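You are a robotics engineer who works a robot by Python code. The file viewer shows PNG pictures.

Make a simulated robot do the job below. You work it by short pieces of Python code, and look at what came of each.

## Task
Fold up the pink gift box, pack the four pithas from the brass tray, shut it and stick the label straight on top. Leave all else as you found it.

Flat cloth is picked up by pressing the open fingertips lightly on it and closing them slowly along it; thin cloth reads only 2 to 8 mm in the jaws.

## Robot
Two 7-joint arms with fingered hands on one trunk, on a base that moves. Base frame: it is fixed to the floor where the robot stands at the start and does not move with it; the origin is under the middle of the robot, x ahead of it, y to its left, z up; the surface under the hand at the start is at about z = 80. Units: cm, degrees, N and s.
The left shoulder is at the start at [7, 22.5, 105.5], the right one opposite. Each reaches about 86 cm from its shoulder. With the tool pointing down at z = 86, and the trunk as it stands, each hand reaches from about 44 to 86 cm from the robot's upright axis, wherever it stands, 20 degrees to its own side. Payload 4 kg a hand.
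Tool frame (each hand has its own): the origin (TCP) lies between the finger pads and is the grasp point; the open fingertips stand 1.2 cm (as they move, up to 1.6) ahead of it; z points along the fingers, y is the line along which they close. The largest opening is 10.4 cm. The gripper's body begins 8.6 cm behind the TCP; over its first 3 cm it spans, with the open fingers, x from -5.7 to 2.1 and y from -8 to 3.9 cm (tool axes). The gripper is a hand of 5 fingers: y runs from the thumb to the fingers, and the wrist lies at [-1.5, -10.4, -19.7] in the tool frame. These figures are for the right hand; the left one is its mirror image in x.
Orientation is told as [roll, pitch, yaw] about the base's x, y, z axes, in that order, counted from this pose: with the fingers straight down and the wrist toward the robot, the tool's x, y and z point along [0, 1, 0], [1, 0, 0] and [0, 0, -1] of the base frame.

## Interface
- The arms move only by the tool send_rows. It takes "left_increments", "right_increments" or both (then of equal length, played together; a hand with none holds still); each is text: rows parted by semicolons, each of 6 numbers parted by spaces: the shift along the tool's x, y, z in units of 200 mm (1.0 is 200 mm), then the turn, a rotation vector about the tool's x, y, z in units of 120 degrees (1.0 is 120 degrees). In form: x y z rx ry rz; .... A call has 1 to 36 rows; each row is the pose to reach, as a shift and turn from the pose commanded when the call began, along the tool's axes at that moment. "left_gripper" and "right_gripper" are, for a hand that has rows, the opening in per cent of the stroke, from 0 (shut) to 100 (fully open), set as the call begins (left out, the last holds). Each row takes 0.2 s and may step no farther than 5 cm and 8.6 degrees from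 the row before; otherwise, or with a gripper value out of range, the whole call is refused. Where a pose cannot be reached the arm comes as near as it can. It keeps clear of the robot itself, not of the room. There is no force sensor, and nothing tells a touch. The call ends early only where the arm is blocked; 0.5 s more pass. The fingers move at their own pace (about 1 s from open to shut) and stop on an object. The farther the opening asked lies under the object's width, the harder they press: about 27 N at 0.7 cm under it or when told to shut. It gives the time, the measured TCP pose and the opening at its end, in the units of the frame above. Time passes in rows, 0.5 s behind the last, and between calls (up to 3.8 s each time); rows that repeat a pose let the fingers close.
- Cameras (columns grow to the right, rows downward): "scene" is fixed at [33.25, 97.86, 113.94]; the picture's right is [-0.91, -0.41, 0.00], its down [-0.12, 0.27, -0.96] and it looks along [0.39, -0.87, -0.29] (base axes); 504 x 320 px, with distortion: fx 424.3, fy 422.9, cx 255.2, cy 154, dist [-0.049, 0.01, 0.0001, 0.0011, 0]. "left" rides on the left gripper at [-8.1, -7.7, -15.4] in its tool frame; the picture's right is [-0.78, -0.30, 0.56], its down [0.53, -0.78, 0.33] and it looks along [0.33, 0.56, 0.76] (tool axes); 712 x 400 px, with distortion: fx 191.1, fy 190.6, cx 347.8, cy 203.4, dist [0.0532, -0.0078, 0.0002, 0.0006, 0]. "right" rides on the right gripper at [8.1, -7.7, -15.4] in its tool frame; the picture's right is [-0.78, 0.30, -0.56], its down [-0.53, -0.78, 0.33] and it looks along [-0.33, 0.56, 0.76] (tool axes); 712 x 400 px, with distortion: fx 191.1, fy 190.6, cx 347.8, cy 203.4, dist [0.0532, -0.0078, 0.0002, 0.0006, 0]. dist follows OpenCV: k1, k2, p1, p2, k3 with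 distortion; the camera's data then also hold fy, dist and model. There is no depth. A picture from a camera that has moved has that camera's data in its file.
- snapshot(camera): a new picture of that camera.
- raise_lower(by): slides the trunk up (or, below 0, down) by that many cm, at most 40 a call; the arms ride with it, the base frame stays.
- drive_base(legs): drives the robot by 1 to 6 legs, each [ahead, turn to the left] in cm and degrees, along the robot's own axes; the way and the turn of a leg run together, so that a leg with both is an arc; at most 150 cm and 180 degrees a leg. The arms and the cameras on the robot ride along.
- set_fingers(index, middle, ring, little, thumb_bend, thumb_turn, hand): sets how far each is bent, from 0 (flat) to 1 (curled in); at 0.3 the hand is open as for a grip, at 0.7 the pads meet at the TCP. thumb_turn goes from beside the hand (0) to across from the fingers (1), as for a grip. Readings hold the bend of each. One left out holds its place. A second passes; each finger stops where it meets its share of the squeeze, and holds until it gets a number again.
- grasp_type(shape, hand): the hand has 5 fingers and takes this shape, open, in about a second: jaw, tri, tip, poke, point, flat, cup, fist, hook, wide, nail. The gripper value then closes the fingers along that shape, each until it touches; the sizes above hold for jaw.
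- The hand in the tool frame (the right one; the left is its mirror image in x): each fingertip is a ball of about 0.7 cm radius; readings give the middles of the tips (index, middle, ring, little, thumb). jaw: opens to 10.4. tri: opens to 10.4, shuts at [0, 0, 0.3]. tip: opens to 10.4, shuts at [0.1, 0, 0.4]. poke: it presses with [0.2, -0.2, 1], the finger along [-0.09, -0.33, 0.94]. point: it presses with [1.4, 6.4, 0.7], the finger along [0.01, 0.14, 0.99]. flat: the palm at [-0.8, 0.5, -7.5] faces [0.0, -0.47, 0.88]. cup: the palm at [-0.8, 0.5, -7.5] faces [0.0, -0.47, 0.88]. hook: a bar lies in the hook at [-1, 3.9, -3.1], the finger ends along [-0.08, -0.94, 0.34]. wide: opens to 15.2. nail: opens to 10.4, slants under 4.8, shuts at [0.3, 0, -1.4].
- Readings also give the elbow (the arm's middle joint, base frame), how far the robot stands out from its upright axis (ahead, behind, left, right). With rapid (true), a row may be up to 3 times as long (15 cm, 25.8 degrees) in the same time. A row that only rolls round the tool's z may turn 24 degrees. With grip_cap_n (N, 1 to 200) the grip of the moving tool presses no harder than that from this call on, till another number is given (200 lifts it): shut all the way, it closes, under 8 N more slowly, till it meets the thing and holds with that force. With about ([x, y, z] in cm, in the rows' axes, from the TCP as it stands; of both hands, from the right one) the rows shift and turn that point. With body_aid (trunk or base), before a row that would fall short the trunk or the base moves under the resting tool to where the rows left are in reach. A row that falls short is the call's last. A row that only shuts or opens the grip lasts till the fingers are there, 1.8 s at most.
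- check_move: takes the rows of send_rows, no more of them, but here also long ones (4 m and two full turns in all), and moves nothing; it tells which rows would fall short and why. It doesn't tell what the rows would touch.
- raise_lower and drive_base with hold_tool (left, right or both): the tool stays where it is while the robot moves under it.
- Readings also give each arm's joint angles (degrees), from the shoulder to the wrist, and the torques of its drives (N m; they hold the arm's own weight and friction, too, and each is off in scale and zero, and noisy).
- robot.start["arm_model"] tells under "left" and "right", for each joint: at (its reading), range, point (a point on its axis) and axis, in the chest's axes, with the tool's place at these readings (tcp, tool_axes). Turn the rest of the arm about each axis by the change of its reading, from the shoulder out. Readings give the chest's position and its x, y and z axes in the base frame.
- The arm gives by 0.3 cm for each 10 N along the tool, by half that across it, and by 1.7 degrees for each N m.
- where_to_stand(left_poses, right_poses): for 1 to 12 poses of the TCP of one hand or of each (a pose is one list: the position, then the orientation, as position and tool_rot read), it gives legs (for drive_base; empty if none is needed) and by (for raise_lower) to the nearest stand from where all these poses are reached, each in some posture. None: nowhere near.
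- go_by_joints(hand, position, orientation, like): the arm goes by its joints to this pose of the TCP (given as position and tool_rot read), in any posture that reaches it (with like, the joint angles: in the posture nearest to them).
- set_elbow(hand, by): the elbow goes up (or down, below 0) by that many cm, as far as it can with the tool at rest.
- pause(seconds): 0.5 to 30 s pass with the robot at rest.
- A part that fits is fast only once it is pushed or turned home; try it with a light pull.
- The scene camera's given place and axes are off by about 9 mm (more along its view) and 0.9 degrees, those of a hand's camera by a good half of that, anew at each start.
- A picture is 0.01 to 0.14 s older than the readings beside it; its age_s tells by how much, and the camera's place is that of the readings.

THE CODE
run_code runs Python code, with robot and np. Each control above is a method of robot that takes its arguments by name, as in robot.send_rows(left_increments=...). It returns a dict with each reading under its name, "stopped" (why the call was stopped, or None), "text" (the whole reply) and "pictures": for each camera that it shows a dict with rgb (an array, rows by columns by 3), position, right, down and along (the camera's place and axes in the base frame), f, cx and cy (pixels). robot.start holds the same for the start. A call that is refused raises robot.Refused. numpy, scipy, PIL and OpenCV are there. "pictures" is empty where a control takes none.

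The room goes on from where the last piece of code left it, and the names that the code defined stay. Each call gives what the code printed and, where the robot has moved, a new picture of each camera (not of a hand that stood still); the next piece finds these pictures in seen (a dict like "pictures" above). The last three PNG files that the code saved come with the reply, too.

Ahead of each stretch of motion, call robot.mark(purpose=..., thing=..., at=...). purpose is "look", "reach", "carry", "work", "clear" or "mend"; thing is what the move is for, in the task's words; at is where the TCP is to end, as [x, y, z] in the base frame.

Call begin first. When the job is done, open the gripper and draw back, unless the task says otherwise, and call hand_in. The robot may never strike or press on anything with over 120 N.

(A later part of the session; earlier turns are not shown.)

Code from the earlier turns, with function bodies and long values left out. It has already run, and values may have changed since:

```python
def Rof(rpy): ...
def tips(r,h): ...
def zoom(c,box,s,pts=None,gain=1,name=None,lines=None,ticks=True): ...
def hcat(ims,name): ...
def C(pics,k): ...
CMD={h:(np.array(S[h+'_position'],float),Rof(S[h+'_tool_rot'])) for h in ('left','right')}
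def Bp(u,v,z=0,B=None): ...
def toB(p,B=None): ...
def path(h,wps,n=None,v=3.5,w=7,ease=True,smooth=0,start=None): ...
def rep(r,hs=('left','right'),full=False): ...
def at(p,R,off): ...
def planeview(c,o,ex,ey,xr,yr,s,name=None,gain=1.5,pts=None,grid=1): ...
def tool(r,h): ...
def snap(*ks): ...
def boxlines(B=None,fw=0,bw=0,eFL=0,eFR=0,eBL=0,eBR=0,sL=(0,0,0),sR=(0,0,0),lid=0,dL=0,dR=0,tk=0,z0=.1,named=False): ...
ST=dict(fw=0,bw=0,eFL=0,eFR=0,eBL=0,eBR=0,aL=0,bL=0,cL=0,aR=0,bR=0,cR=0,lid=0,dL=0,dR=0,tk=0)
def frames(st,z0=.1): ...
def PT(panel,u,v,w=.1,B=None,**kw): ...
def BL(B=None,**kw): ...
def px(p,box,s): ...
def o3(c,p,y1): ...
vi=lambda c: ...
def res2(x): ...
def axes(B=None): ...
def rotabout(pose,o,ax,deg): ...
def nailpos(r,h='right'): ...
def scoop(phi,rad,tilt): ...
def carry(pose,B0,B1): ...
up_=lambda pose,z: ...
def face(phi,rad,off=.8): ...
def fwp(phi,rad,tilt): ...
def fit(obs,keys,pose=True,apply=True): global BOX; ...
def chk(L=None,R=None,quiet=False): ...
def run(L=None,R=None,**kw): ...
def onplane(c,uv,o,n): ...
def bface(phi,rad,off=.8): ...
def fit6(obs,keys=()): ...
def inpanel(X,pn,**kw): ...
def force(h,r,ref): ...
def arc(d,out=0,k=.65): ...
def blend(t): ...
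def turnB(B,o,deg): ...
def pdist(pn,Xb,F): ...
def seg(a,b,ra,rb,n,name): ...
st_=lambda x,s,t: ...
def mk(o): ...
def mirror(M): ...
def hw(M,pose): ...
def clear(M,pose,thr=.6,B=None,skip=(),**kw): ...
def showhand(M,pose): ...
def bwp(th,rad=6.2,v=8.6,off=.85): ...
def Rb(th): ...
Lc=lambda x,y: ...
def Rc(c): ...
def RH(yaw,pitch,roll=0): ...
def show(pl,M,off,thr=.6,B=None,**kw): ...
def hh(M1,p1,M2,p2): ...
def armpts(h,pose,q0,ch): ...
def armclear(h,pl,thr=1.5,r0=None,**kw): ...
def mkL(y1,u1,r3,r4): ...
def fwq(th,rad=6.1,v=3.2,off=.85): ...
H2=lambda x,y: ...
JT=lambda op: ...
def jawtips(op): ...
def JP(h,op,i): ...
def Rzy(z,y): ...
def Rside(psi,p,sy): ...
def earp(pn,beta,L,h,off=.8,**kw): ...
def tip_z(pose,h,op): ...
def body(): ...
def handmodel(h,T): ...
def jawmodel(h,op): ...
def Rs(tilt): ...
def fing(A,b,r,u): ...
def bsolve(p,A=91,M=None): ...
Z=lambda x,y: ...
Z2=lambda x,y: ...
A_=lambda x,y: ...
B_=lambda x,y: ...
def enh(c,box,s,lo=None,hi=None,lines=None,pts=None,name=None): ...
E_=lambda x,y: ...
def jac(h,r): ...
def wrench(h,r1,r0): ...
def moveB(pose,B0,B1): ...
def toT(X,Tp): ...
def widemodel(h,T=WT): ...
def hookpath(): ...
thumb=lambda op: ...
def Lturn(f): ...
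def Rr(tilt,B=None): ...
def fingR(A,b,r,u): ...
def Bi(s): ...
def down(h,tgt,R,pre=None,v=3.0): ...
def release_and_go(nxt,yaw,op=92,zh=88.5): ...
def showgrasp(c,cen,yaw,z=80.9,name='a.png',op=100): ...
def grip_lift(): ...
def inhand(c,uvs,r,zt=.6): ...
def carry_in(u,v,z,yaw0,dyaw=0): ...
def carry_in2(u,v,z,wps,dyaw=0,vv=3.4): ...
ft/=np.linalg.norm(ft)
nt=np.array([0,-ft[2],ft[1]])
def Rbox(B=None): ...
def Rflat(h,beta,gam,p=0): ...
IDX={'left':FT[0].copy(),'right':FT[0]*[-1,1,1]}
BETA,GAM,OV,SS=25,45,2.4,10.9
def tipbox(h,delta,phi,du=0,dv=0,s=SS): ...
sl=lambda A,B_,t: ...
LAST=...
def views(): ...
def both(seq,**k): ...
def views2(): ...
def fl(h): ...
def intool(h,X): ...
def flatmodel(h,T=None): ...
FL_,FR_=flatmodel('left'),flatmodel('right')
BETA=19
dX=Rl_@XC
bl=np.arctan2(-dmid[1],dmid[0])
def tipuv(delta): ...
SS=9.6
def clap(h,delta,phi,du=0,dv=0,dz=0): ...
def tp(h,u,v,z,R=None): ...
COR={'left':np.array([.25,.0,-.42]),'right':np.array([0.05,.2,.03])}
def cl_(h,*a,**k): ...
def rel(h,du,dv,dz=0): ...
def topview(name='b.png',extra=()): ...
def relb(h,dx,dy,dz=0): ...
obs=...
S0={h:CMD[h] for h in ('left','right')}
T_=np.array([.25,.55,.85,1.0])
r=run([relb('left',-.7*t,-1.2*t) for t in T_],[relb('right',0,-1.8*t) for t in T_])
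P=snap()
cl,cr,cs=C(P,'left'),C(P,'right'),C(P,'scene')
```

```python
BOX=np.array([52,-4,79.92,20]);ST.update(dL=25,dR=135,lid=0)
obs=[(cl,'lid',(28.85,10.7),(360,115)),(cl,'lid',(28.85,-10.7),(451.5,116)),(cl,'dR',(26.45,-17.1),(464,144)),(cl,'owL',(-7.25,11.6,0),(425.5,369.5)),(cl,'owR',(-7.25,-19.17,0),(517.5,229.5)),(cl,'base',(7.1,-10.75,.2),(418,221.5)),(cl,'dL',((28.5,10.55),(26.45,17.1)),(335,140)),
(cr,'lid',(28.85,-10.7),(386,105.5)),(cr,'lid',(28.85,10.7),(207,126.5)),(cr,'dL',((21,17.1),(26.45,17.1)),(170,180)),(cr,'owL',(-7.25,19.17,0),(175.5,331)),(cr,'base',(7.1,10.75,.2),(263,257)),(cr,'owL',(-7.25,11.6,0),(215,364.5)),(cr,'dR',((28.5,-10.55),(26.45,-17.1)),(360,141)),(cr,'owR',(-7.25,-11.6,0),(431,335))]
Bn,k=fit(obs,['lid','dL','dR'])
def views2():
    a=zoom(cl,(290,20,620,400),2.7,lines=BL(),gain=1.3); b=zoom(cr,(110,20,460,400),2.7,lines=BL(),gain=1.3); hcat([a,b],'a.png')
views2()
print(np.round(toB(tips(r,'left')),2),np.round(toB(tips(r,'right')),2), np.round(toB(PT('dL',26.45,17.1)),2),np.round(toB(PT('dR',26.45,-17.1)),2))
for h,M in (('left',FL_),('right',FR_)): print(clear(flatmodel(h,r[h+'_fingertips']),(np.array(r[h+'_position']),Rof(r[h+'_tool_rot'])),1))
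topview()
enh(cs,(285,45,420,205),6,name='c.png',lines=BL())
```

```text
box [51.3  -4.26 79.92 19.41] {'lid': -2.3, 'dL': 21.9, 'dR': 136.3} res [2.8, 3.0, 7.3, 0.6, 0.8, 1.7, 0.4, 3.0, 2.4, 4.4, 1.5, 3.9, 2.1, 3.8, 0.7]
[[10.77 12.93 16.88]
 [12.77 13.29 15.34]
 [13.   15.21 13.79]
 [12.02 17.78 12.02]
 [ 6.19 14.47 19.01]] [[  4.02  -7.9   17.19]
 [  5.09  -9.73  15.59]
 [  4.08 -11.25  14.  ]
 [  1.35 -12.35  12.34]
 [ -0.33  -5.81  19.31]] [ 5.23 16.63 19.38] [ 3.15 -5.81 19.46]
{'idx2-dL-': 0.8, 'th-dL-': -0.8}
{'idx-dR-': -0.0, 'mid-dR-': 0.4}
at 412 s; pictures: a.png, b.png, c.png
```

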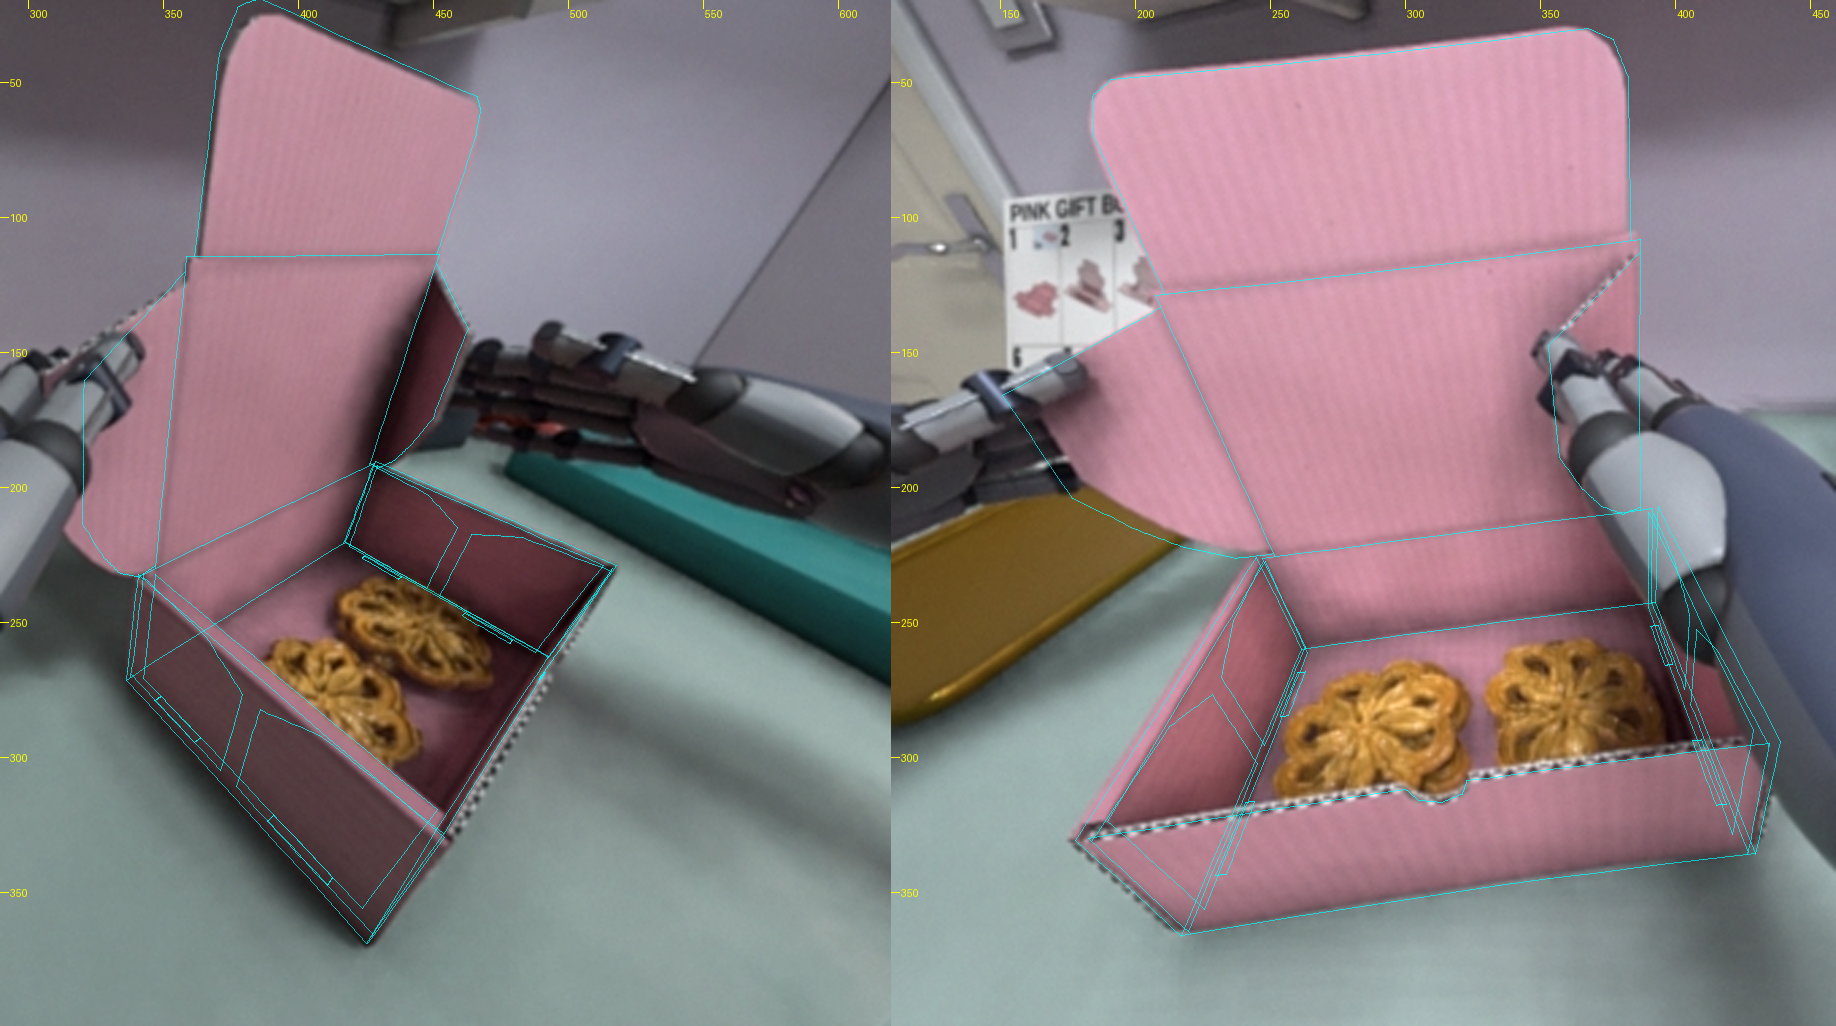

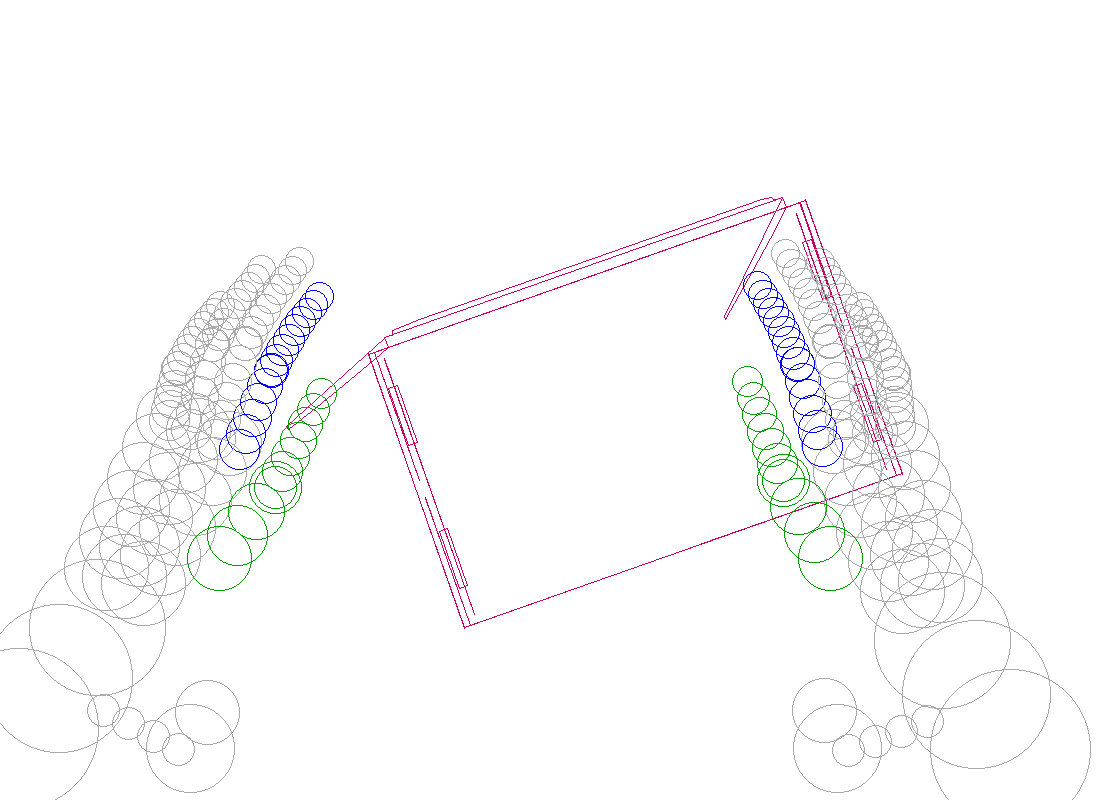

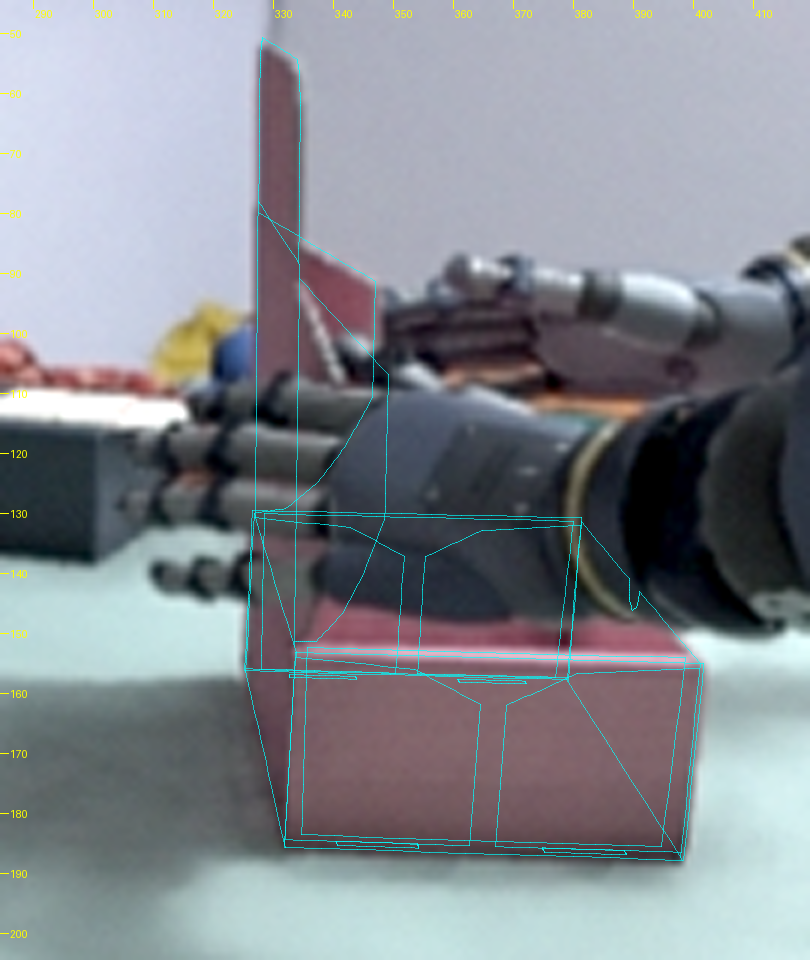

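```python
ST.update(dL=8,lid=-2)
from scipy.optimize import fsolve
def dists(M,pose,pn,**kw):
    Xb=toB(hw(M,pose));F=frames({**ST,**kw});d,sg,q=pdist(pn,Xb,F);return d-M['r'],sg,q
fing=np.array([n[:3] in('idx','mid','rin','lit') for n in FR_['n']]);thm=np.array([n=='th' for n in FR_['n']])
def vtrap(beta,gam,p=0,s=9.0,dR=100):
    R=Rflat('right',beta,gam,p)
    def corner_d(pose):
        X=toB(hw(FR_,pose));c0=toB(PT('lid',15,-10.65,0,lid=0));d=np.hypot(X[:,0]-c0[0]-.05,X[:,1]-c0[1])-FR_['r']-.08;return d,X
    best=None
    for ov in np.arange(1.0,6,.1):
        f=Rbox().T@R@ft;a=f[:2]/np.linalg.norm(f[:2]);nn=np.array([a[1],-a[0]])
        for off in np.arange(3,-1.5,-.04):
            t=np.array([7.3,-10.65])+a*ov+nn*off
            pose=at(Bp(t[0],t[1],7.57+s),R,IDX['right']);d,X=corner_d(pose)
            if d[fing].min()<0: break
        T=X[thm];dd=np.radians(dR);nrm=np.array([np.cos(dd),-np.sin(dd)]);dirn=np.array([-np.sin(dd),-np.cos(dd)])
        g=(T[:,:2]-[7.2,-10.55])@nrm-FR_['r'][thm]-.1
        if g.min()<0:
            i=g.argmin();who={k:round(float(d[np.array([n[:3]==k for n in FR_['n']])].min()),1) for k in('idx','mid','rin','lit')}
            return dict(ov=round(ov,1),tip=np.round(t,2),h=round(float((T[i,:2]-[7.2,-10.55])@dirn),2),ths=round(T[i,2]-7.57,1),who=who,pose=pose)
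for be in (35,45,55,65):
    for ga in (15,25,35,45):
        o=vtrap(be,ga); print(be,ga,{k:v for k,v in o.items() if k!='pose'} if o else None)
```

```text
35 15 {'ov': np.float64(2.9), 'tip': array([ 9.65, -8.95]), 'h': 1.5, 'ths': np.float64(11.8), 'who': {'idx': -0.0, 'mid': 0.9, 'rin': 1.1, 'lit': 0.9}}
35 25 {'ov': np.float64(2.5), 'tip': array([ 9.37, -9.25]), 'h': 2.07, 'ths': np.float64(11.7), 'who': {'idx': -0.0, 'mid': 1.2, 'rin': 1.8, 'lit': 2.0}}
35 35 {'ov': np.float64(2.2), 'tip': array([ 9.22, -9.55]), 'h': 2.48, 'ths': np.float64(11.5), 'who': {'idx': -0.0, 'mid': 1.5, 'rin': 2.4, 'lit': 3.2}}
35 45 {'ov': np.float64(1.9), 'tip': array([ 9.06, -9.86]), 'h': 2.87, 'ths': np.float64(11.2), 'who': {'idx': -0.0, 'mid': 1.8, 'rin': 3.0, 'lit': 4.2}}
45 15 {'ov': np.float64(3.2), 'tip': array([ 9.51, -8.33]), 'h': 1.21, 'ths': np.float64(11.8), 'who': {'idx': -0.0, 'mid': 0.9, 'rin': 1.2, 'lit': 1.0}}
45 25 {'ov': np.float64(2.9), 'tip': array([ 9.38, -8.63]), 'h': 1.68, 'ths': np.float64(11.7), 'who': {'idx': -0.0, 'mid': 1.2, 'rin': 1.9, 'lit': 2.0}}
45 35 {'ov': np.float64(2.7), 'tip': array([ 9.32, -8.85]), 'h': 2.07, 'ths': np.float64(11.5), 'who': {'idx': -0.0, 'mid': 1.5, 'rin': 2.5, 'lit': 3.1}}
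45 45 {'ov': np.float64(2.4), 'tip': array([ 9.17, -9.12]), 'h': 2.51, 'ths': np.float64(11.2), 'who': {'idx': -0.0, 'mid': 1.8, 'rin': 3.0, 'lit': 4.1}}
55 15 {'ov': np.float64(3.4), 'tip': array([ 9.18, -7.82]), 'h': 0.99, 'ths': np.float64(11.8), 'who': {'idx': -0.0, 'mid': 0.9, 'rin': 1.2, 'lit': 1.0}}
55 25 {'ov': np.float64(3.2), 'tip': array([ 9.14, -8.03]), 'h': 1.44, 'ths': np.float64(11.7), 'who': {'idx': -0.0, 'mid': 1.2, 'rin': 1.9, 'lit': 2.1}}
55 35 {'ov': np.float64(3.1), 'tip': array([ 9.14, -8.16]), 'h': 1.82, 'ths': np.float64(11.5), 'who': {'idx': -0.0, 'mid': 1.5, 'rin': 2.5, 'lit': 3.1}}
55 45 {'ov': np.float64(2.9), 'tip': array([ 9.13, -8.39]), 'h': 2.16, 'ths': np.float64(11.2), 'who': {'idx': -0.0, 'mid': 1.8, 'rin': 3.1, 'lit': 4.0}}
65 15 {'ov': np.float64(3.6), 'tip': array([ 8.68, -7.32]), 'h': 0.87, 'ths': np.float64(11.8), 'who': {'idx': -0.0, 'mid': 0.9, 'rin': 1.1, 'lit': 1.0}}
65 25 {'ov': np.float64(3.5), 'tip': array([ 8.71, -7.44]), 'h': 1.29, 'ths': np.float64(11.7), 'who': {'idx': -0.0, 'mid': 1.2, 'rin': 1.8, 'lit': 2.1}}
65 35 {'ov': np.float64(3.4), 'tip': array([ 8.77, -7.59]), 'h': 1.63, 'ths': np.float64(11.5), 'who': {'idx': -0.0, 'mid': 1.5, 'rin': 2.5, 'lit': 3.1}}
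65 45 {'ov': np.float64(3.3), 'tip': array([ 8.88, -7.74]), 'h': 1.89, 'ths': np.float64(11.2), 'who': {'idx': -0.0, 'mid': 1.8, 'rin': 3.1, 'lit': 4.1}}
at 412 s; pictures: none, as the robot has not moved
```

```python
import inspect
P=snap('scene','left','right')
cs,cl,cr=C(P,'scene'),C(P,'left'),C(P,'right')
views2(); topview()
zoom(cs,(130,60,400,260),4,lines=BL(),name='c.png')
rep(LAST)
print(CMD['left'][0],CMD['right'][0])
```

```text
t 412.2 chest [-2.07, 0.0, 114.65]
left pos [49.07 10.59 91.18] err [-0.28 -0.09  0.03] rot err [-0.43 -0.47  0.16] open 9.6 flat elbow [22.27, 50.73, 113.91]
   q [90.7, 61.4, -123.2, 121.7, 141.4, 25.5, -12.5] tq [11.82, -2.57, 6.75, 2.5, -0.58, 0.18, 0.01]
   bend [0.01, 0.0, 0.01, 0.02, 0.32, 0.0] tips [[-1.21, 9.51, -2.43], [1.02, 10.63, -1.87], [3.23, 9.67, -2.44], [5.37, 7.36, -3.32], [-4.07, 5.71, -4.72]]
   tips in box [[10.77, 12.93, 16.88], [12.77, 13.29, 15.34], [13.0, 15.21, 13.79], [12.02, 17.78, 12.02], [6.19, 14.47, 19.01]]
right pos [49.72 -8.69 91.54] err [-0.03 -0.17 -0.06] rot err [ 0.33 -0.01 -0.59] open 0.03 flat elbow [9.12, -28.36, 82.33]
   q [3.6, 11.0, -5.3, 124.8, 37.4, -56.8, 28.7] tq [8.2, 0.76, -0.62, 5.58, 0.78, 1.31, -0.47]
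   bend [0.01, 0.0, 0.0, 0.01, 0.71, 0.0] tips [[1.32, 9.52, -2.33], [-1.05, 10.62, -1.86], [-3.29, 9.84, -2.3], [-5.38, 7.39, -3.34], [4.08, 5.68, -4.66]]
   tips in box [[4.02, -7.9, 17.19], [5.09, -9.73, 15.59], [4.08, -11.25, 14.0], [1.35, -12.35, 12.34], [-0.33, -5.81, 19.31]]
[49.35 10.68 91.15] [49.75 -8.52 91.6 ]
at 412 s; pictures: a.png, b.png, c.png
```

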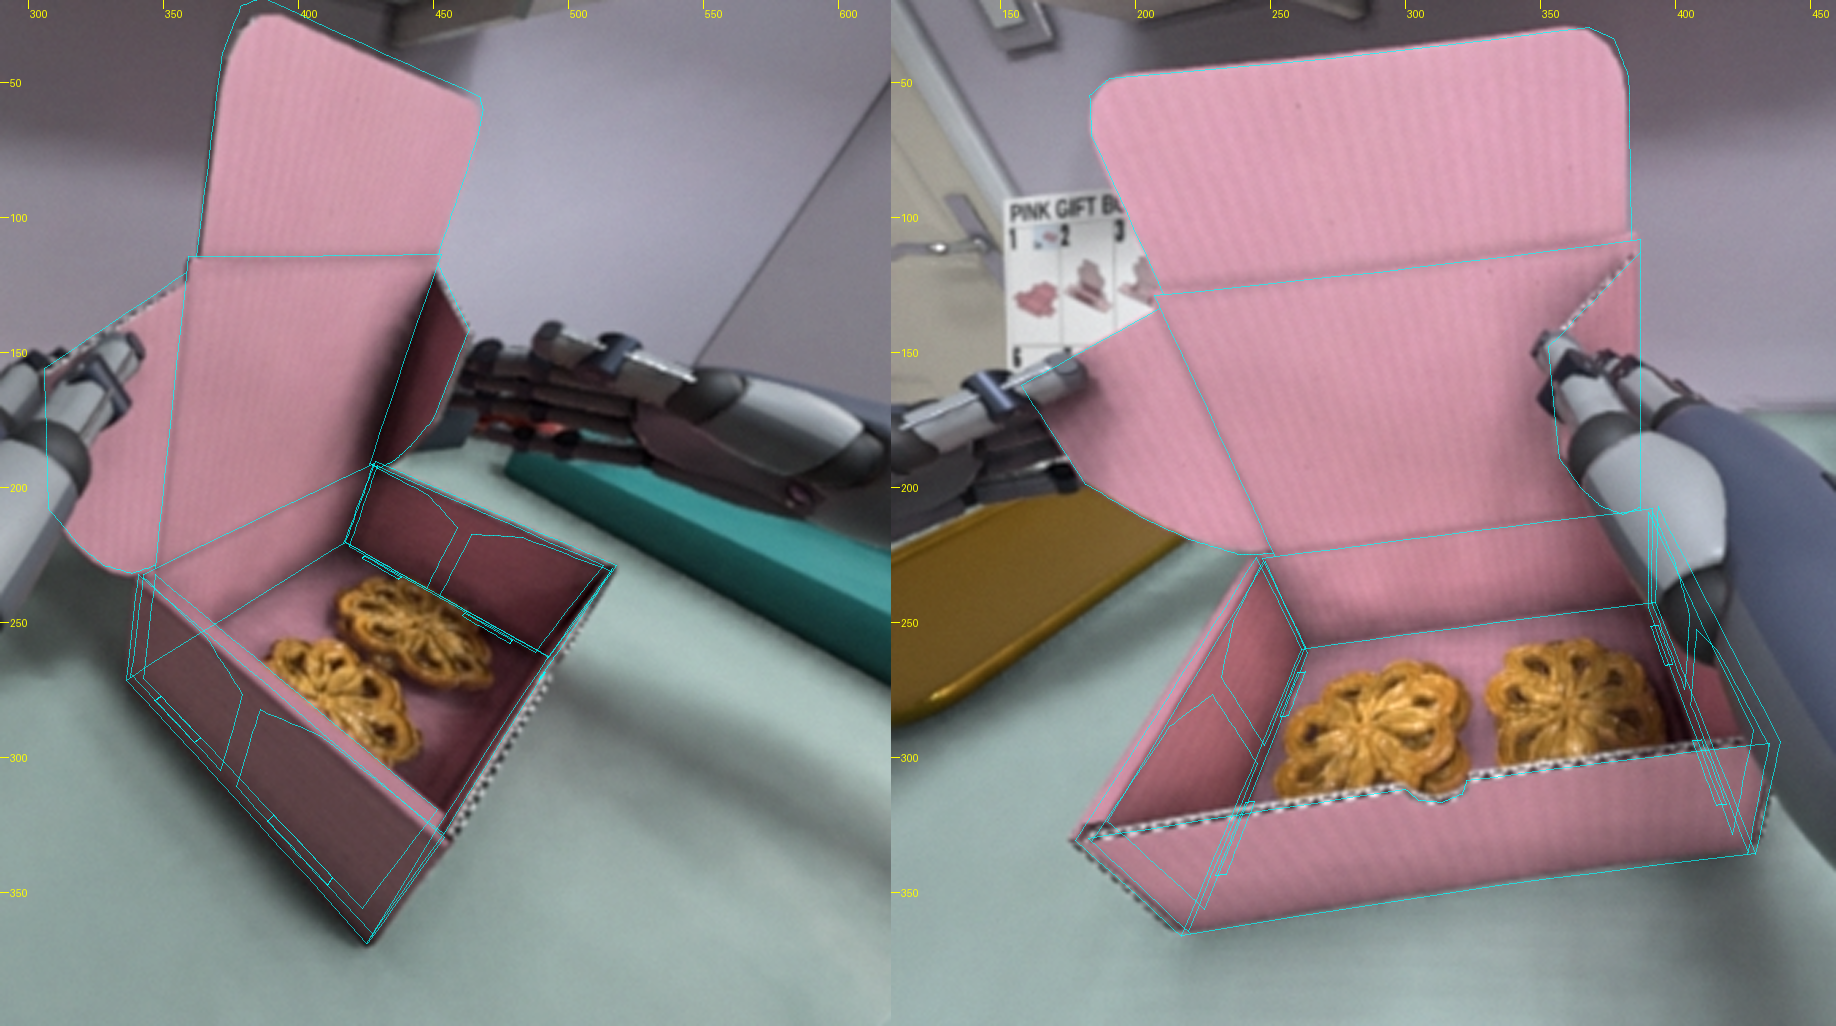

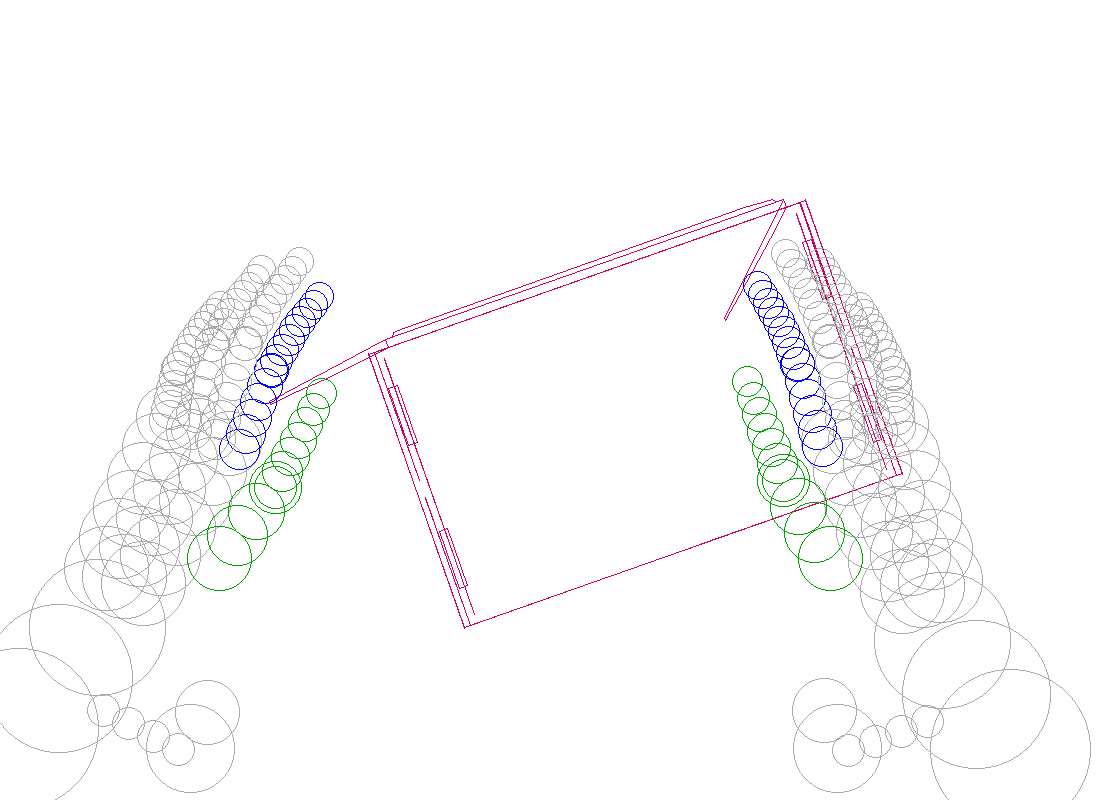

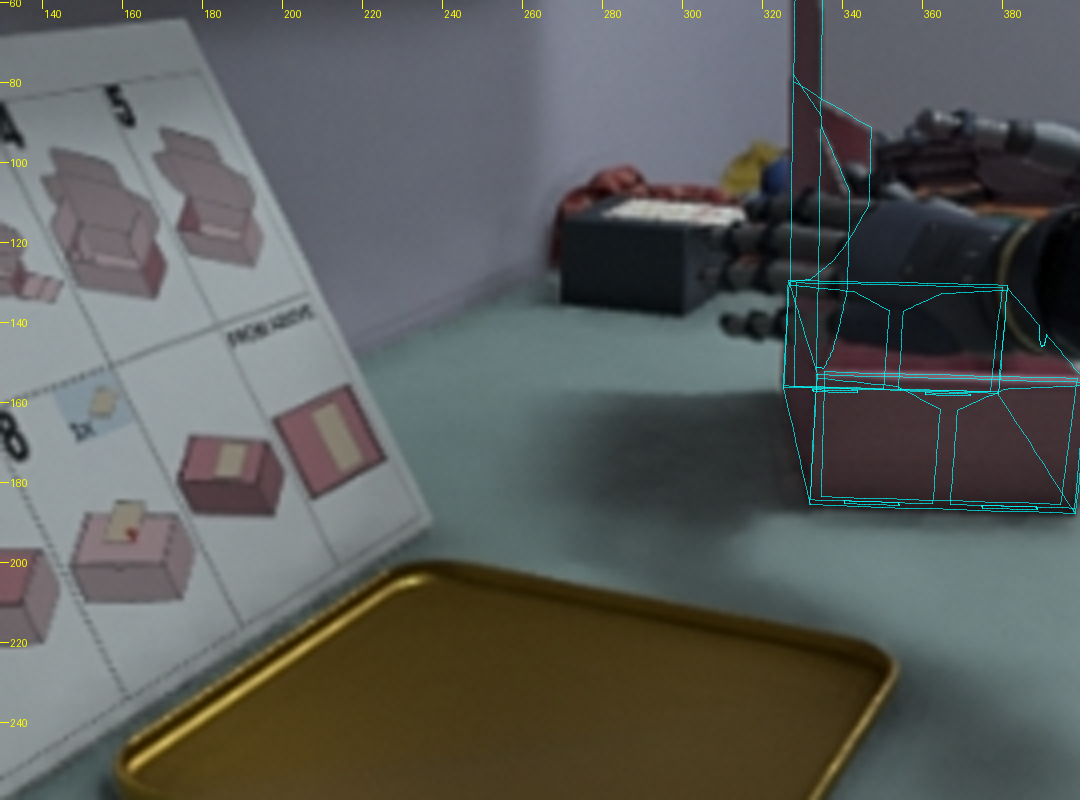

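```python
print(ft,nt,IDX,COR,BETA,GAM)
THR=np.array([4.06,5.7,-4.68])
def rp(beta,gam,p,phi,dR=103,s_t=11.3,h_t=1.7):
    R=Rflat('right',beta,gam,p);c=PT('dR',14.74+s_t,-(10.55+h_t),-0.72,lid=phi,dR=dR);return at(c,R,THR)
def fcl(pose,phi,dR=103,M=None):
    M=FR_ if M is None else M
    out={}
    d,sg,q=dists(M,pose,'lid',lid=phi,dR=dR)
    for k in('idx','mid','rin','lit'):
        m=np.where([n[:3]==k for n in M['n']])[0];i=m[d[m].argmin()]
        out[k]=(round(float(d[i]),2),round(float(q[i,0]-14.74),1),round(float(q[i,1]),1),round(float(q[i,2]),1))
    it=np.where(M['n']=='idx')[0][0];out['tip']=np.round(q[it]-[14.74,0,0],1).tolist()
    out['wr']=np.round(toB(pose[0]+pose[1]@[-1.5,-10.4,-19.7]),1).tolist()
    return out
for b in (40,48,55):
  for g in (15,25,35):
    print(b,g,fcl(rp(b,g,0,0),0))
for b in (45,55):
  for g in (55,65,75):
    for p in (0,10):
      print(50,b,g,p,fcl(rp(b,g,p,50),50))
```

```text
[0.   0.88 0.47] [ 0.   -0.47  0.88] {'left': array([-1.15,  9.62, -2.41]), 'right': array([ 1.15,  9.62, -2.41])} {'left': array([ 0.25,  0.  , -0.42]), 'right': array([0.05, 0.2 , 0.03])} 19 45
40 15 {'idx': (-0.19, 8.7, -10.9, -0.5), 'mid': (0.72, 6.6, -11.4, -1.2), 'rin': (0.96, 4.4, -11.7, -1.3), 'lit': (0.74, 2.1, -11.4, -1.2), 'tip': [8.4, -8.5, -1.9], 'wr': [-6.6, -29.9, 15.0]}
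40 25 {'idx': (0.23, 9.0, -11.2, -0.8), 'mid': (1.47, 7.1, -12.0, -1.7), 'rin': (2.1, 5.0, -12.6, -2.0), 'lit': (2.26, 2.7, -12.6, -2.2), 'tip': [8.6, -8.9, -2.2], 'wr': [-6.2, -30.3, 16.2]}
40 35 {'idx': (0.59, 9.4, -11.5, -1.0), 'mid': (2.13, 7.7, -12.5, -2.2), 'rin': (3.13, 5.8, -13.4, -2.7), 'lit': (3.69, 3.5, -13.7, -3.1), 'tip': [8.8, -9.2, -2.5], 'wr': [-6.0, -30.6, 17.5]}
48 15 {'idx': (-0.33, 8.7, -11.0, -0.2), 'mid': (0.53, 6.7, -11.5, -0.9), 'rin': (0.76, 4.4, -11.3, -1.4), 'lit': (0.57, 2.1, -10.9, -1.2), 'tip': [8.4, -8.0, -1.5], 'wr': [-3.8, -31.4, 15.0]}
48 25 {'idx': (0.06, 9.0, -10.8, -0.8), 'mid': (1.28, 7.1, -11.5, -1.9), 'rin': (1.89, 5.0, -12.0, -2.2), 'lit': (2.06, 2.7, -12.0, -2.4), 'tip': [8.6, -8.3, -1.9], 'wr': [-3.4, -31.7, 16.2]}
48 35 {'idx': (0.4, 9.4, -11.1, -1.1), 'mid': (1.93, 7.7, -11.9, -2.4), 'rin': (2.92, 5.8, -12.7, -3.0), 'lit': (3.48, 3.5, -12.9, -3.5), 'tip': [8.8, -8.6, -2.2], 'wr': [-3.1, -32.0, 17.5]}
55 15 {'idx': (-0.55, 8.7, -10.8, -0.2), 'mid': (0.35, 6.7, -11.2, -1.0), 'rin': (0.62, 4.5, -11.4, -1.1), 'lit': (0.44, 2.2, -11.0, -1.1), 'tip': [8.4, -7.6, -1.2], 'wr': [-1.3, -32.3, 15.0]}
55 25 {'idx': (-0.12, 9.0, -11.0, -0.5), 'mid': (1.11, 7.2, -11.6, -1.6), 'rin': (1.74, 5.0, -11.5, -2.3), 'lit': (1.92, 2.7, -11.4, -2.5), 'tip': [8.6, -7.9, -1.6], 'wr': [-0.8, -32.7, 16.2]}
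55 35 {'idx': (0.24, 9.4, -11.2, -0.8), 'mid': (1.78, 7.8, -12.0, -2.2), 'rin': (2.75, 5.8, -12.1, -3.2), 'lit': (3.32, 3.5, -12.3, -3.7), 'tip': [8.8, -8.2, -1.9], 'wr': [-0.5, -32.9, 17.5]}
50 45 55 0 {'idx': (-0.64, 6.4, -9.4, 0.2), 'mid': (-0.51, 4.4, -10.4, -0.2), 'rin': (0.61, 2.8, -11.9, 0.5), 'lit': (3.85, 2.4, -14.9, 1.7), 'tip': [6.4, -9.4, 0.2], 'wr': [-12.2, -31.5, 14.8]}
50 45 55 10 {'idx': (0.02, 6.9, -10.5, 0.9), 'mid': (-0.13, 4.2, -10.8, 0.7), 'rin': (1.54, 2.8, -12.5, 1.4), 'lit': (4.76, 2.8, -15.6, 2.4), 'tip': [6.2, -9.7, 1.0], 'wr': [-11.8, -31.1, 18.5]}
50 45 65 0 {'idx': (-0.59, 7.3, -10.4, -0.1), 'mid': (0.29, 4.7, -10.7, -1.0), 'rin': (1.17, 3.2, -12.3, -0.7), 'lit': (4.15, 2.9, -15.5, 0.2), 'tip': [6.6, -9.6, -0.2], 'wr': [-12.5, -31.3, 16.1]}
50 45 65 10 {'idx': (-0.46, 7.0, -10.6, 0.4), 'mid': (-0.59, 3.9, -10.5, -0.1), 'rin': (1.46, 3.0, -12.8, 0.2), 'lit': (4.72, 3.1, -16.0, 0.8), 'tip': [6.2, -9.8, 0.5], 'wr': [-11.9, -30.7, 19.8]}
50 45 75 0 {'idx': (-0.15, 7.5, -10.5, -0.6), 'mid': (1.09, 5.1, -10.9, -1.8), 'rin': (2.05, 3.7, -12.7, -1.8), 'lit': (4.71, 3.5, -15.9, -1.2), 'tip': [6.8, -9.7, -0.7], 'wr': [-12.9, -30.8, 17.4]}
50 45 75 10 {'idx': (-0.71, 6.4, -9.9, 0.0), 'mid': (0.25, 4.2, -10.7, -0.9), 'rin': (1.87, 3.4, -13.0, -1.0), 'lit': (4.95, 3.6, -16.2, -0.7), 'tip': [6.4, -9.9, 0.0], 'wr': [-12.2, -30.1, 21.0]}
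50 55 55 0 {'idx': (-0.48, 7.7, -10.5, 0.4), 'mid': (-0.67, 5.1, -10.3, -0.1), 'rin': (-0.43, 2.8, -10.6, 0.4), 'lit': (2.54, 2.0, -13.6, 1.4), 'tip': [6.7, -8.6, 0.4], 'wr': [-8.5, -32.9, 14.8]}
50 55 55 10 {'idx': (-0.06, 7.6, -10.7, 0.8), 'mid': (-0.27, 4.9, -10.7, 0.6), 'rin': (0.62, 2.7, -11.2, 1.3), 'lit': (3.52, 2.2, -14.4, 1.9), 'tip': [6.4, -8.9, 1.2], 'wr': [-8.2, -32.4, 18.5]}
50 55 65 0 {'idx': (-0.72, 7.9, -10.6, -0.0), 'mid': (0.15, 5.4, -10.5, -0.9), 'rin': (0.15, 3.1, -10.9, -0.8), 'lit': (2.77, 2.3, -14.1, -0.2), 'tip': [6.8, -8.7, -0.0], 'wr': [-8.8, -32.7, 16.1]}
50 55 65 10 {'idx': (-0.53, 7.7, -10.7, 0.3), 'mid': (-0.71, 4.1, -9.3, 0.0), 'rin': (0.13, 2.9, -11.5, 0.1), 'lit': (3.38, 2.5, -14.7, 0.3), 'tip': [6.5, -9.0, 0.7], 'wr': [-8.3, -32.0, 19.8]}
50 55 75 0 {'idx': (-0.29, 8.2, -10.6, -0.5), 'mid': (0.93, 5.9, -10.6, -1.7), 'rin': (1.32, 3.6, -11.2, -1.9), 'lit': (3.47, 3.0, -14.4, -1.7), 'tip': [7.0, -8.8, -0.5], 'wr': [-9.3, -32.3, 17.4]}
50 55 75 10 {'idx': (-0.76, 7.3, -9.8, 0.0), 'mid': (0.14, 4.3, -9.4, -0.8), 'rin': (0.82, 3.2, -11.5, -1.2), 'lit': (3.69, 3.0, -14.8, -1.2), 'tip': [6.6, -9.0, 0.2], 'wr': [-8.7, -31.5, 21.0]}
at 412 s; pictures: none, as the robot has not moved
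```

```python
from scipy.optimize import brentq
def sidx(pose,phi,dR=103):
    # signed clearance of index to lid (negative if through)
    X=toB(hw(FR_,pose));F=frames({**ST,'lid':phi,'dR':dR});q=(np.linalg.inv(F['lid'])@np.c_[X,np.ones(len(X))].T).T[:,:3]
    m=np.array([n[:3]=='idx' for n in FR_['n']]);q=q[m];r=FR_['r'][m]
    dv=-10.6-q[:,1];dw=-q[:,2]
    d=np.where((dv>0)&(dw>0),np.hypot(dv,dw),np.maximum(dv,dw))-r
    return d.min()
def gam_for(beta,p,phi,cl=0,**k):
    return brentq(lambda g:sidx(rp(beta,g,p,phi,**k),phi)-cl,0,115)
for b,p in ((50,0),(50,-8),(57,-5)):
  for phi in (0,15,30,45,55,65):
    try:
        g=gam_for(b,p,phi);print(b,p,phi,round(g,1),fcl(rp(b,g,p,phi),phi))
    except Exception as e: print(b,p,phi,'none')
print(np.round(np.array([robot.start['arm_model']['right']['joints'][i]['range'] for i in range(7)]),0).tolist() if 'joints' in robot.start['arm_model']['right'] else robot.start['arm_model']['right'].keys())
```

```text
50 0 0 24.9 {'idx': (0.01, 9.0, -11.2, -0.5), 'mid': (1.23, 7.1, -11.3, -1.9), 'rin': (1.83, 5.0, -11.9, -2.2), 'lit': (1.99, 2.6, -11.8, -2.4), 'tip': [8.6, -8.2, -1.8], 'wr': [-2.7, -32.0, 16.2]}
50 0 15 39.8 {'idx': (0.02, 8.8, -11.1, -0.6), 'mid': (1.32, 6.8, -11.4, -1.9), 'rin': (1.89, 4.5, -11.3, -2.5), 'lit': (2.48, 2.6, -13.1, -1.9), 'tip': [7.9, -8.6, -1.6], 'wr': [-5.2, -32.3, 17.3]}
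50 0 30 55.1 {'idx': (0.01, 8.4, -10.8, -0.7), 'mid': (1.35, 6.5, -11.3, -2.0), 'rin': (1.8, 3.8, -11.2, -2.4), 'lit': (3.29, 2.9, -14.3, -1.6), 'tip': [7.4, -9.0, -1.2], 'wr': [-7.8, -32.3, 17.8]}
50 0 45 73.7 {'idx': (-0.0, 8.1, -10.5, -0.7), 'mid': (1.39, 6.1, -11.2, -2.0), 'rin': (2.04, 3.9, -11.9, -2.4), 'lit': (4.24, 3.4, -15.1, -2.0), 'tip': [7.1, -9.3, -0.9], 'wr': [-10.5, -31.7, 18.0]}
50 0 55 88.0 {'idx': (0.0, 8.1, -10.5, -0.7), 'mid': (1.45, 5.8, -10.8, -2.2), 'rin': (2.36, 4.1, -12.1, -2.6), 'lit': (4.76, 4.0, -15.4, -2.6), 'tip': [6.9, -9.4, -0.8], 'wr': [-12.4, -31.0, 17.9]}
50 0 65 103.5 {'idx': (0.0, 6.9, -9.3, -0.7), 'mid': (1.56, 5.0, -9.8, -2.3), 'rin': (2.68, 4.3, -12.0, -3.1), 'lit': (5.14, 4.5, -15.2, -3.5), 'tip': [6.9, -9.3, -0.7], 'wr': [-14.3, -29.9, 17.4]}
50 -8 0 24.9 {'idx': (0.01, 9.2, -11.0, -0.7), 'mid': (1.3, 7.4, -11.5, -1.9), 'rin': (1.98, 5.3, -12.3, -2.2), 'lit': (2.36, 3.1, -11.8, -2.8), 'tip': [9.2, -8.0, -2.0], 'wr': [-2.3, -31.6, 13.3]}
50 -8 15 36.6 {'idx': (0.01, 8.9, -10.8, -0.7), 'mid': (1.23, 7.1, -11.5, -1.8), 'rin': (1.85, 5.0, -12.1, -2.1), 'lit': (2.01, 2.6, -12.1, -2.3), 'tip': [8.5, -8.3, -1.8], 'wr': [-5.0, -32.0, 13.9]}
50 -8 30 51.0 {'idx': (0.01, 8.7, -11.1, -0.6), 'mid': (1.28, 6.8, -11.5, -1.8), 'rin': (1.8, 4.4, -11.5, -2.3), 'lit': (2.54, 2.6, -13.4, -1.7), 'tip': [7.8, -8.7, -1.5], 'wr': [-7.7, -32.2, 14.3]}
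50 -8 45 67.3 {'idx': (0.01, 8.4, -10.9, -0.7), 'mid': (1.35, 6.1, -11.0, -2.1), 'rin': (1.81, 3.8, -11.5, -2.3), 'lit': (3.5, 3.0, -14.5, -1.5), 'tip': [7.3, -9.1, -1.2], 'wr': [-10.3, -32.1, 14.3]}
50 -8 55 79.7 {'idx': (0.0, 8.1, -10.6, -0.7), 'mid': (1.37, 6.1, -11.2, -2.0), 'rin': (1.99, 3.8, -11.9, -2.3), 'lit': (4.15, 3.3, -15.1, -1.8), 'tip': [7.1, -9.3, -1.0], 'wr': [-12.1, -31.8, 14.0]}
50 -8 65 94.0 {'idx': (0.0, 8.1, -10.6, -0.7), 'mid': (1.44, 5.8, -10.8, -2.2), 'rin': (2.33, 4.0, -12.2, -2.6), 'lit': (4.73, 3.9, -15.5, -2.4), 'tip': [7.0, -9.4, -0.8], 'wr': [-13.9, -31.1, 13.6]}
57 -5 0 29.4 {'idx': (0.01, 9.3, -10.9, -0.7), 'mid': (1.42, 7.6, -11.4, -2.1), 'rin': (2.23, 5.5, -11.7, -2.8), 'lit': (2.71, 3.2, -11.5, -3.3), 'tip': [9.1, -7.7, -1.7], 'wr': [0.3, -32.7, 14.9]}
57 -5 15 42.1 {'idx': (0.01, 9.1, -11.1, -0.6), 'mid': (1.36, 7.3, -11.3, -2.0), 'rin': (2.13, 5.2, -11.9, -2.6), 'lit': (2.46, 2.9, -12.1, -2.8), 'tip': [8.4, -8.0, -1.5], 'wr': [-2.5, -33.0, 15.8]}
57 -5 30 57.9 {'idx': (0.01, 8.9, -10.8, -0.7), 'mid': (1.45, 7.2, -11.7, -1.9), 'rin': (2.17, 4.7, -11.1, -2.8), 'lit': (2.92, 3.0, -13.1, -2.6), 'tip': [7.9, -8.4, -1.4], 'wr': [-5.3, -33.1, 16.3]}
57 -5 45 74.3 {'idx': (0.01, 8.8, -11.0, -0.7), 'mid': (1.48, 7.0, -11.4, -2.1), 'rin': (2.16, 4.4, -11.2, -2.8), 'lit': (3.52, 3.2, -13.9, -2.6), 'tip': [7.5, -8.6, -1.1], 'wr': [-8.1, -32.8, 16.2]}
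57 -5 55 86.0 {'idx': (0.01, 8.8, -11.0, -0.7), 'mid': (1.52, 6.7, -10.9, -2.2), 'rin': (2.16, 4.1, -11.0, -2.8), 'lit': (3.9, 3.5, -14.2, -2.8), 'tip': [7.3, -8.7, -0.9], 'wr': [-9.9, -32.4, 15.8]}
57 -5 65 98.9 {'idx': (0.01, 8.9, -10.9, -0.7), 'mid': (1.55, 6.4, -10.4, -2.3), 'rin': (2.28, 4.1, -11.1, -2.9), 'lit': (4.26, 3.8, -14.4, -3.2), 'tip': [7.2, -8.8, -0.7], 'wr': [-11.8, -31.8, 15.1]}
dict_keys(['at', 'range', 'point', 'axis', 'slides', 'tcp', 'tool_axes'])
at 412 s; pictures: none, as the robot has not moved
```

```python
print(np.round(robot.start['arm_model']['right']['range'],0).tolist());print(np.round(robot.start['arm_model']['left']['range'],0).tolist())
B0=BOX.copy();ch=np.array(LAST['chest position'])
def withB(B,f,*a,**k):
    global BOX
    o=BOX;BOX=np.array(B,float)
    try: return f(*a,**k)
    finally: BOX=o
q=np.array(LAST['right_joint angles'])
B2=np.array([50.5,-2,79.92,-3])
for B,b,phi in ((B0,36,0),(B0,42,0),(B2,56,0),(B2,56,20),(B2,56,40),(B2,56,55)):
    g=withB(B,gam_for,b,-5,phi);ps=withB(B,rp,b,g,-5,phi)
    q,e,J=armpts('right',ps,q,ch);print(B[3],b,phi,round(g),np.round(ps[0],1),np.round(q),round(e,2),withB(B,clear,FR_,ps,1.5,lid=phi,dR=103,dL=96))
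q=np.array(LAST['left_joint angles'])
for phi in (0,20,35,45,55):
    ps=withB(B2,clap,'left',96,phi);q,e,J=armpts('left',ps,q,ch);print(phi,np.round(ps[0],1),np.round(q),round(e,2),withB(B2,clear,FL_,ps,1.5,lid=phi,dR=103,dL=96))
print(SS,dX,np.degrees(bl))
```

```text
[[-66.0, 170.0], [-23.0, 147.0], [-147.0, 147.0], [2.0, 144.0], [-164.0, 164.0], [-115.0, 115.0], [-172.0, 172.0]]
[[-66.0, 170.0], [-23.0, 147.0], [-147.0, 147.0], [2.0, 144.0], [-164.0, 164.0], [-115.0, 115.0], [-172.0, 172.0]]
19.406331444683833 36 0 16 [ 54.2 -11.6  92.8] [ 32.   7.  11.  70.  88. -93.  -3.] 0.01 {'idx-lid-': 0.3, 'ring-lid-': 1.5, 'idx1-lid-': 0.0, 'mid1-lid-': 0.9, 'ring1-lid-': 1.2, 'lit-lid-': 1.2, 'idx2-lid+': 0.8, 'th-lid+': 1.1, 'mid2-lid-': 1.1, 'idx-dR+': 0.4, 'idx1-dR-': 0.0, 'mid1-dR-': 0.9, 'ring1-dR-': 1.2, 'lit-dR-': 1.2, 'idx2-dR-': 0.8, 'th-dR-': -0.0, 'mid2-dR-': 1.1}
19.406331444683833 42 0 20 [ 54.5 -12.4  92.5] [ 37.   9.  10.  63.  89. -98. -10.] 0.0 {'idx-lid-': 0.4, 'idx1-lid-': 0.0, 'mid1-lid-': 1.1, 'idx2-lid+': 0.7, 'th-lid+': 1.1, 'mid2-lid-': 1.2, 'idx-dR+': 0.5, 'idx1-dR-': 0.0, 'mid1-dR-': 1.1, 'idx2-dR-': 0.7, 'th-dR-': -0.0, 'mid2-dR-': 1.2}
-3.0 56 0 29 [ 50.7 -12.6  91.7] [ 24.   7.  13.  86.  85. -91.  -8.] 0.0 {'idx-lid-': 0.5, 'idx1-lid-': 0.0, 'mid1-lid-': 1.4, 'idx2-lid-': 0.5, 'th-lid+': 1.1, 'mid2-lid-': 1.4, 'idx-dR+': 0.7, 'idx1-dR-': 0.0, 'mid1-dR-': 1.4, 'idx2-dR-': 0.5, 'th-dR-': -0.0, 'mid2-dR-': 1.4}
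-3.0 56 20 46 [ 48.9 -13.7  89.5] [ 18.   9.  13.  96.  81. -89. -19.] 0.0 {'idx-lid-': 0.2, 'idx1-lid-': 0.0, 'mid1-lid-': 1.3, 'idx2-lid-': 0.8, 'th-lid+': 1.1, 'idx-dR+': 0.3, 'idx1-dR+': 0.0, 'mid1-dR-': 1.4, 'idx2-dR-': 0.8, 'th-dR-': -0.0}
-3.0 56 40 68 [ 48.2 -15.3  86.9] [ 12.  11.  12. 104.  75. -84. -35.] 0.0 {'idx-lid-': 0.1, 'idx1-lid-': 0.0, 'mid1-lid-': 1.4, 'idx2-lid-': 1.1, 'th-lid+': 1.1, 'idx-dR+': 0.1, 'idx1-dR-': 0.0, 'mid1-dR-': 1.5, 'idx2-dR-': 1.0, 'th-dR-': -0.0}
-3.0 56 55 85 [ 48.3 -16.6  85.1] [  7.  11.  12. 109.  70. -78. -49.] 0.0 {'idx-lid-': 0.0, 'mid1-lid-': 1.5, 'idx1-lid-': 0.0, 'mid-lid-': 1.5, 'idx2-lid-': 1.1, 'th-lid+': 1.1, 'idx-dR+': 0.0, 'mid1-dR+': 1.5, 'idx1-dR-': 0.0, 'mid-dR+': 1.5, 'idx2-dR-': 1.1, 'th-dR-': -0.0}
0 [46.6  7.9 91.6] [  92.   58. -126.  127.  148.   33.  -18.] 0.0 {'idx-dL-': -0.0, 'idx1-dL-': 1.3, 'th-dL-': 1.2, 'mid-dL-': 1.0}
20 [43.5  8.  89.8] [  88.   60. -128.  131.  143.   37.  -18.] 0.0 {'idx-dL-': -0.0, 'idx1-dL-': 1.3, 'th-dL-': 1.1, 'mid-dL-': 1.0}
35 [41.7  8.1 87.8] [  84.   60. -128.  131.  138.   40.  -17.] 0.0 {'idx-dL-': -0.0, 'idx1-dL-': 1.2, 'mid-dL-': 1.1}
45 [40.8  8.2 86.3] [  81.   59. -129.  130.  134.   41.  -16.] 0.0 {'idx-dL-': -0.0, 'idx1-dL-': 1.2, 'mid-dL-': 1.1}
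55 [40.2  8.2 84.6] [  78.   59. -129.  129.  131.   43.  -15.] 0.0 {'mid-eFL-': 1.5, 'idx-dL-': -0.0, 'idx1-dL-': 1.2, 'mid-dL-': 1.2, 'mid-owL-': 0.4, 'mid-topL-': 0.4, 'mid-iwL+': 0.9}
9.6 [-2.29  1.48  0.65] 26.923785743614378
at 412 s; pictures: none, as the robot has not moved
```

```python
BOX=B0.copy()
def addc(h,ps): return (ps[0]+COR[h],ps[1])
cur=CMD['right']
# right: tip waypoints in box frame
g0=gam_for(40,-5,0);Vp=rp(40,g0,-5,0);print(g0,np.round(toB(Vp[0]+Vp[1]@IDX['right']),2))
w1=tp('right',3.2,-10.3,17.1,Rflat('right',6,41,-1))
w2=tp('right',3.2,-13.0,17.0,Rflat('right',16,36,-2))
w3=tp('right',7.2,-13.2,16.8,Rflat('right',31,26,-4))
w4=addc('right',(Vp[0]+Rbox()@np.array([0.15,-1.5,0]),Vp[1]))
Rr=path('right',[w1,w2,w3,w4],v=1.7,w=6,smooth=.6)
print(len(Rr))
def unc(h,ps): return (ps[0]-COR[h],ps[1])
for i,ps in enumerate(Rr):
    ps=unc('right',ps);t=toB(ps[0]+ps[1]@IDX['right'])
    # flap angle: smallest angle >=79 that clears the index
    dd=79
    for dd in np.arange(140,78,-1):
        d,sg,q=dists(FR_,ps,'dR',dR=dd-1);m=np.array([n[:3] in('idx','mid') for n in FR_['n']])
        if d[m].min()<0 and dd<139: break
    print(i,np.round(t,1),dd,clear(FR_,ps,.7,dR=dd))
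# left
Rl=CMD['left'][1];pl=np.array(LAST['left_position'])
Ml=flatmodel('left');Xi=hw(Ml,(pl,Rl))[[n[:3]=='idx' for n in Ml['n']]];print(np.round(toB(Xi),2))
print(np.round(toB(PT('dL',14.74+10,17.1,.075)),2),np.round(toB(PT('dL',14.74+10,17.1,.075,dL=1)),2))
```

```text
18.083784503789513 [ 9.5  -8.5  16.48]
11
0 [ 3.9 -8.6 17.2] 130 {'idx-dR-': 0.0, 'mid-dR-': 0.5}
1 [ 3.5 -9.7 17.1] 114 {'idx-dR-': 0.1}
2 [  3.2 -10.8  17.1] 97 {'idx-dR-': 0.0}
3 [  3.2 -12.   17. ] 81 {'idx-dR-': 0.0, 'idx1-dR-': 0.7}
4 [  3.6 -12.9  17. ] 79 {}
5 [  4.8 -13.1  16.9] 79 {}
6 [  6.  -13.2  16.8] 79 {}
7 [  7.2 -12.9  16.8] 79 {}
8 [  8.4 -11.7  16.6] 79 {'idx-lid-': 0.6, 'idx-dR-': 0.6}
9 [  9.3 -10.5  16.5] 79 {'idx-lid-': 0.7, 'idx-dR-': 0.7}
10 [  9.6 -10.   16.5] 79 {'th-dR-': 0.6}
[[10.92 12.83 16.8 ]
 [10.63 13.27 16.94]
 [10.35 13.71 17.09]
 [10.07 14.14 17.23]
 [ 9.79 14.58 17.37]
 [ 9.79 14.58 17.37]
 [ 9.41 15.02 17.45]
 [ 9.03 15.47 17.53]
 [ 8.65 15.91 17.61]
 [ 8.27 16.35 17.69]
 [ 8.27 16.35 17.69]
 [ 7.61 16.92 17.6 ]
 [ 6.94 17.48 17.51]
 [ 6.28 18.05 17.42]
 [ 5.61 18.61 17.33]
 [ 4.94 19.18 17.24]]
[ 6.66 17.04 17.61] [ 7.46 17.1  17.59]
at 412 s; pictures: none, as the robot has not moved
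```

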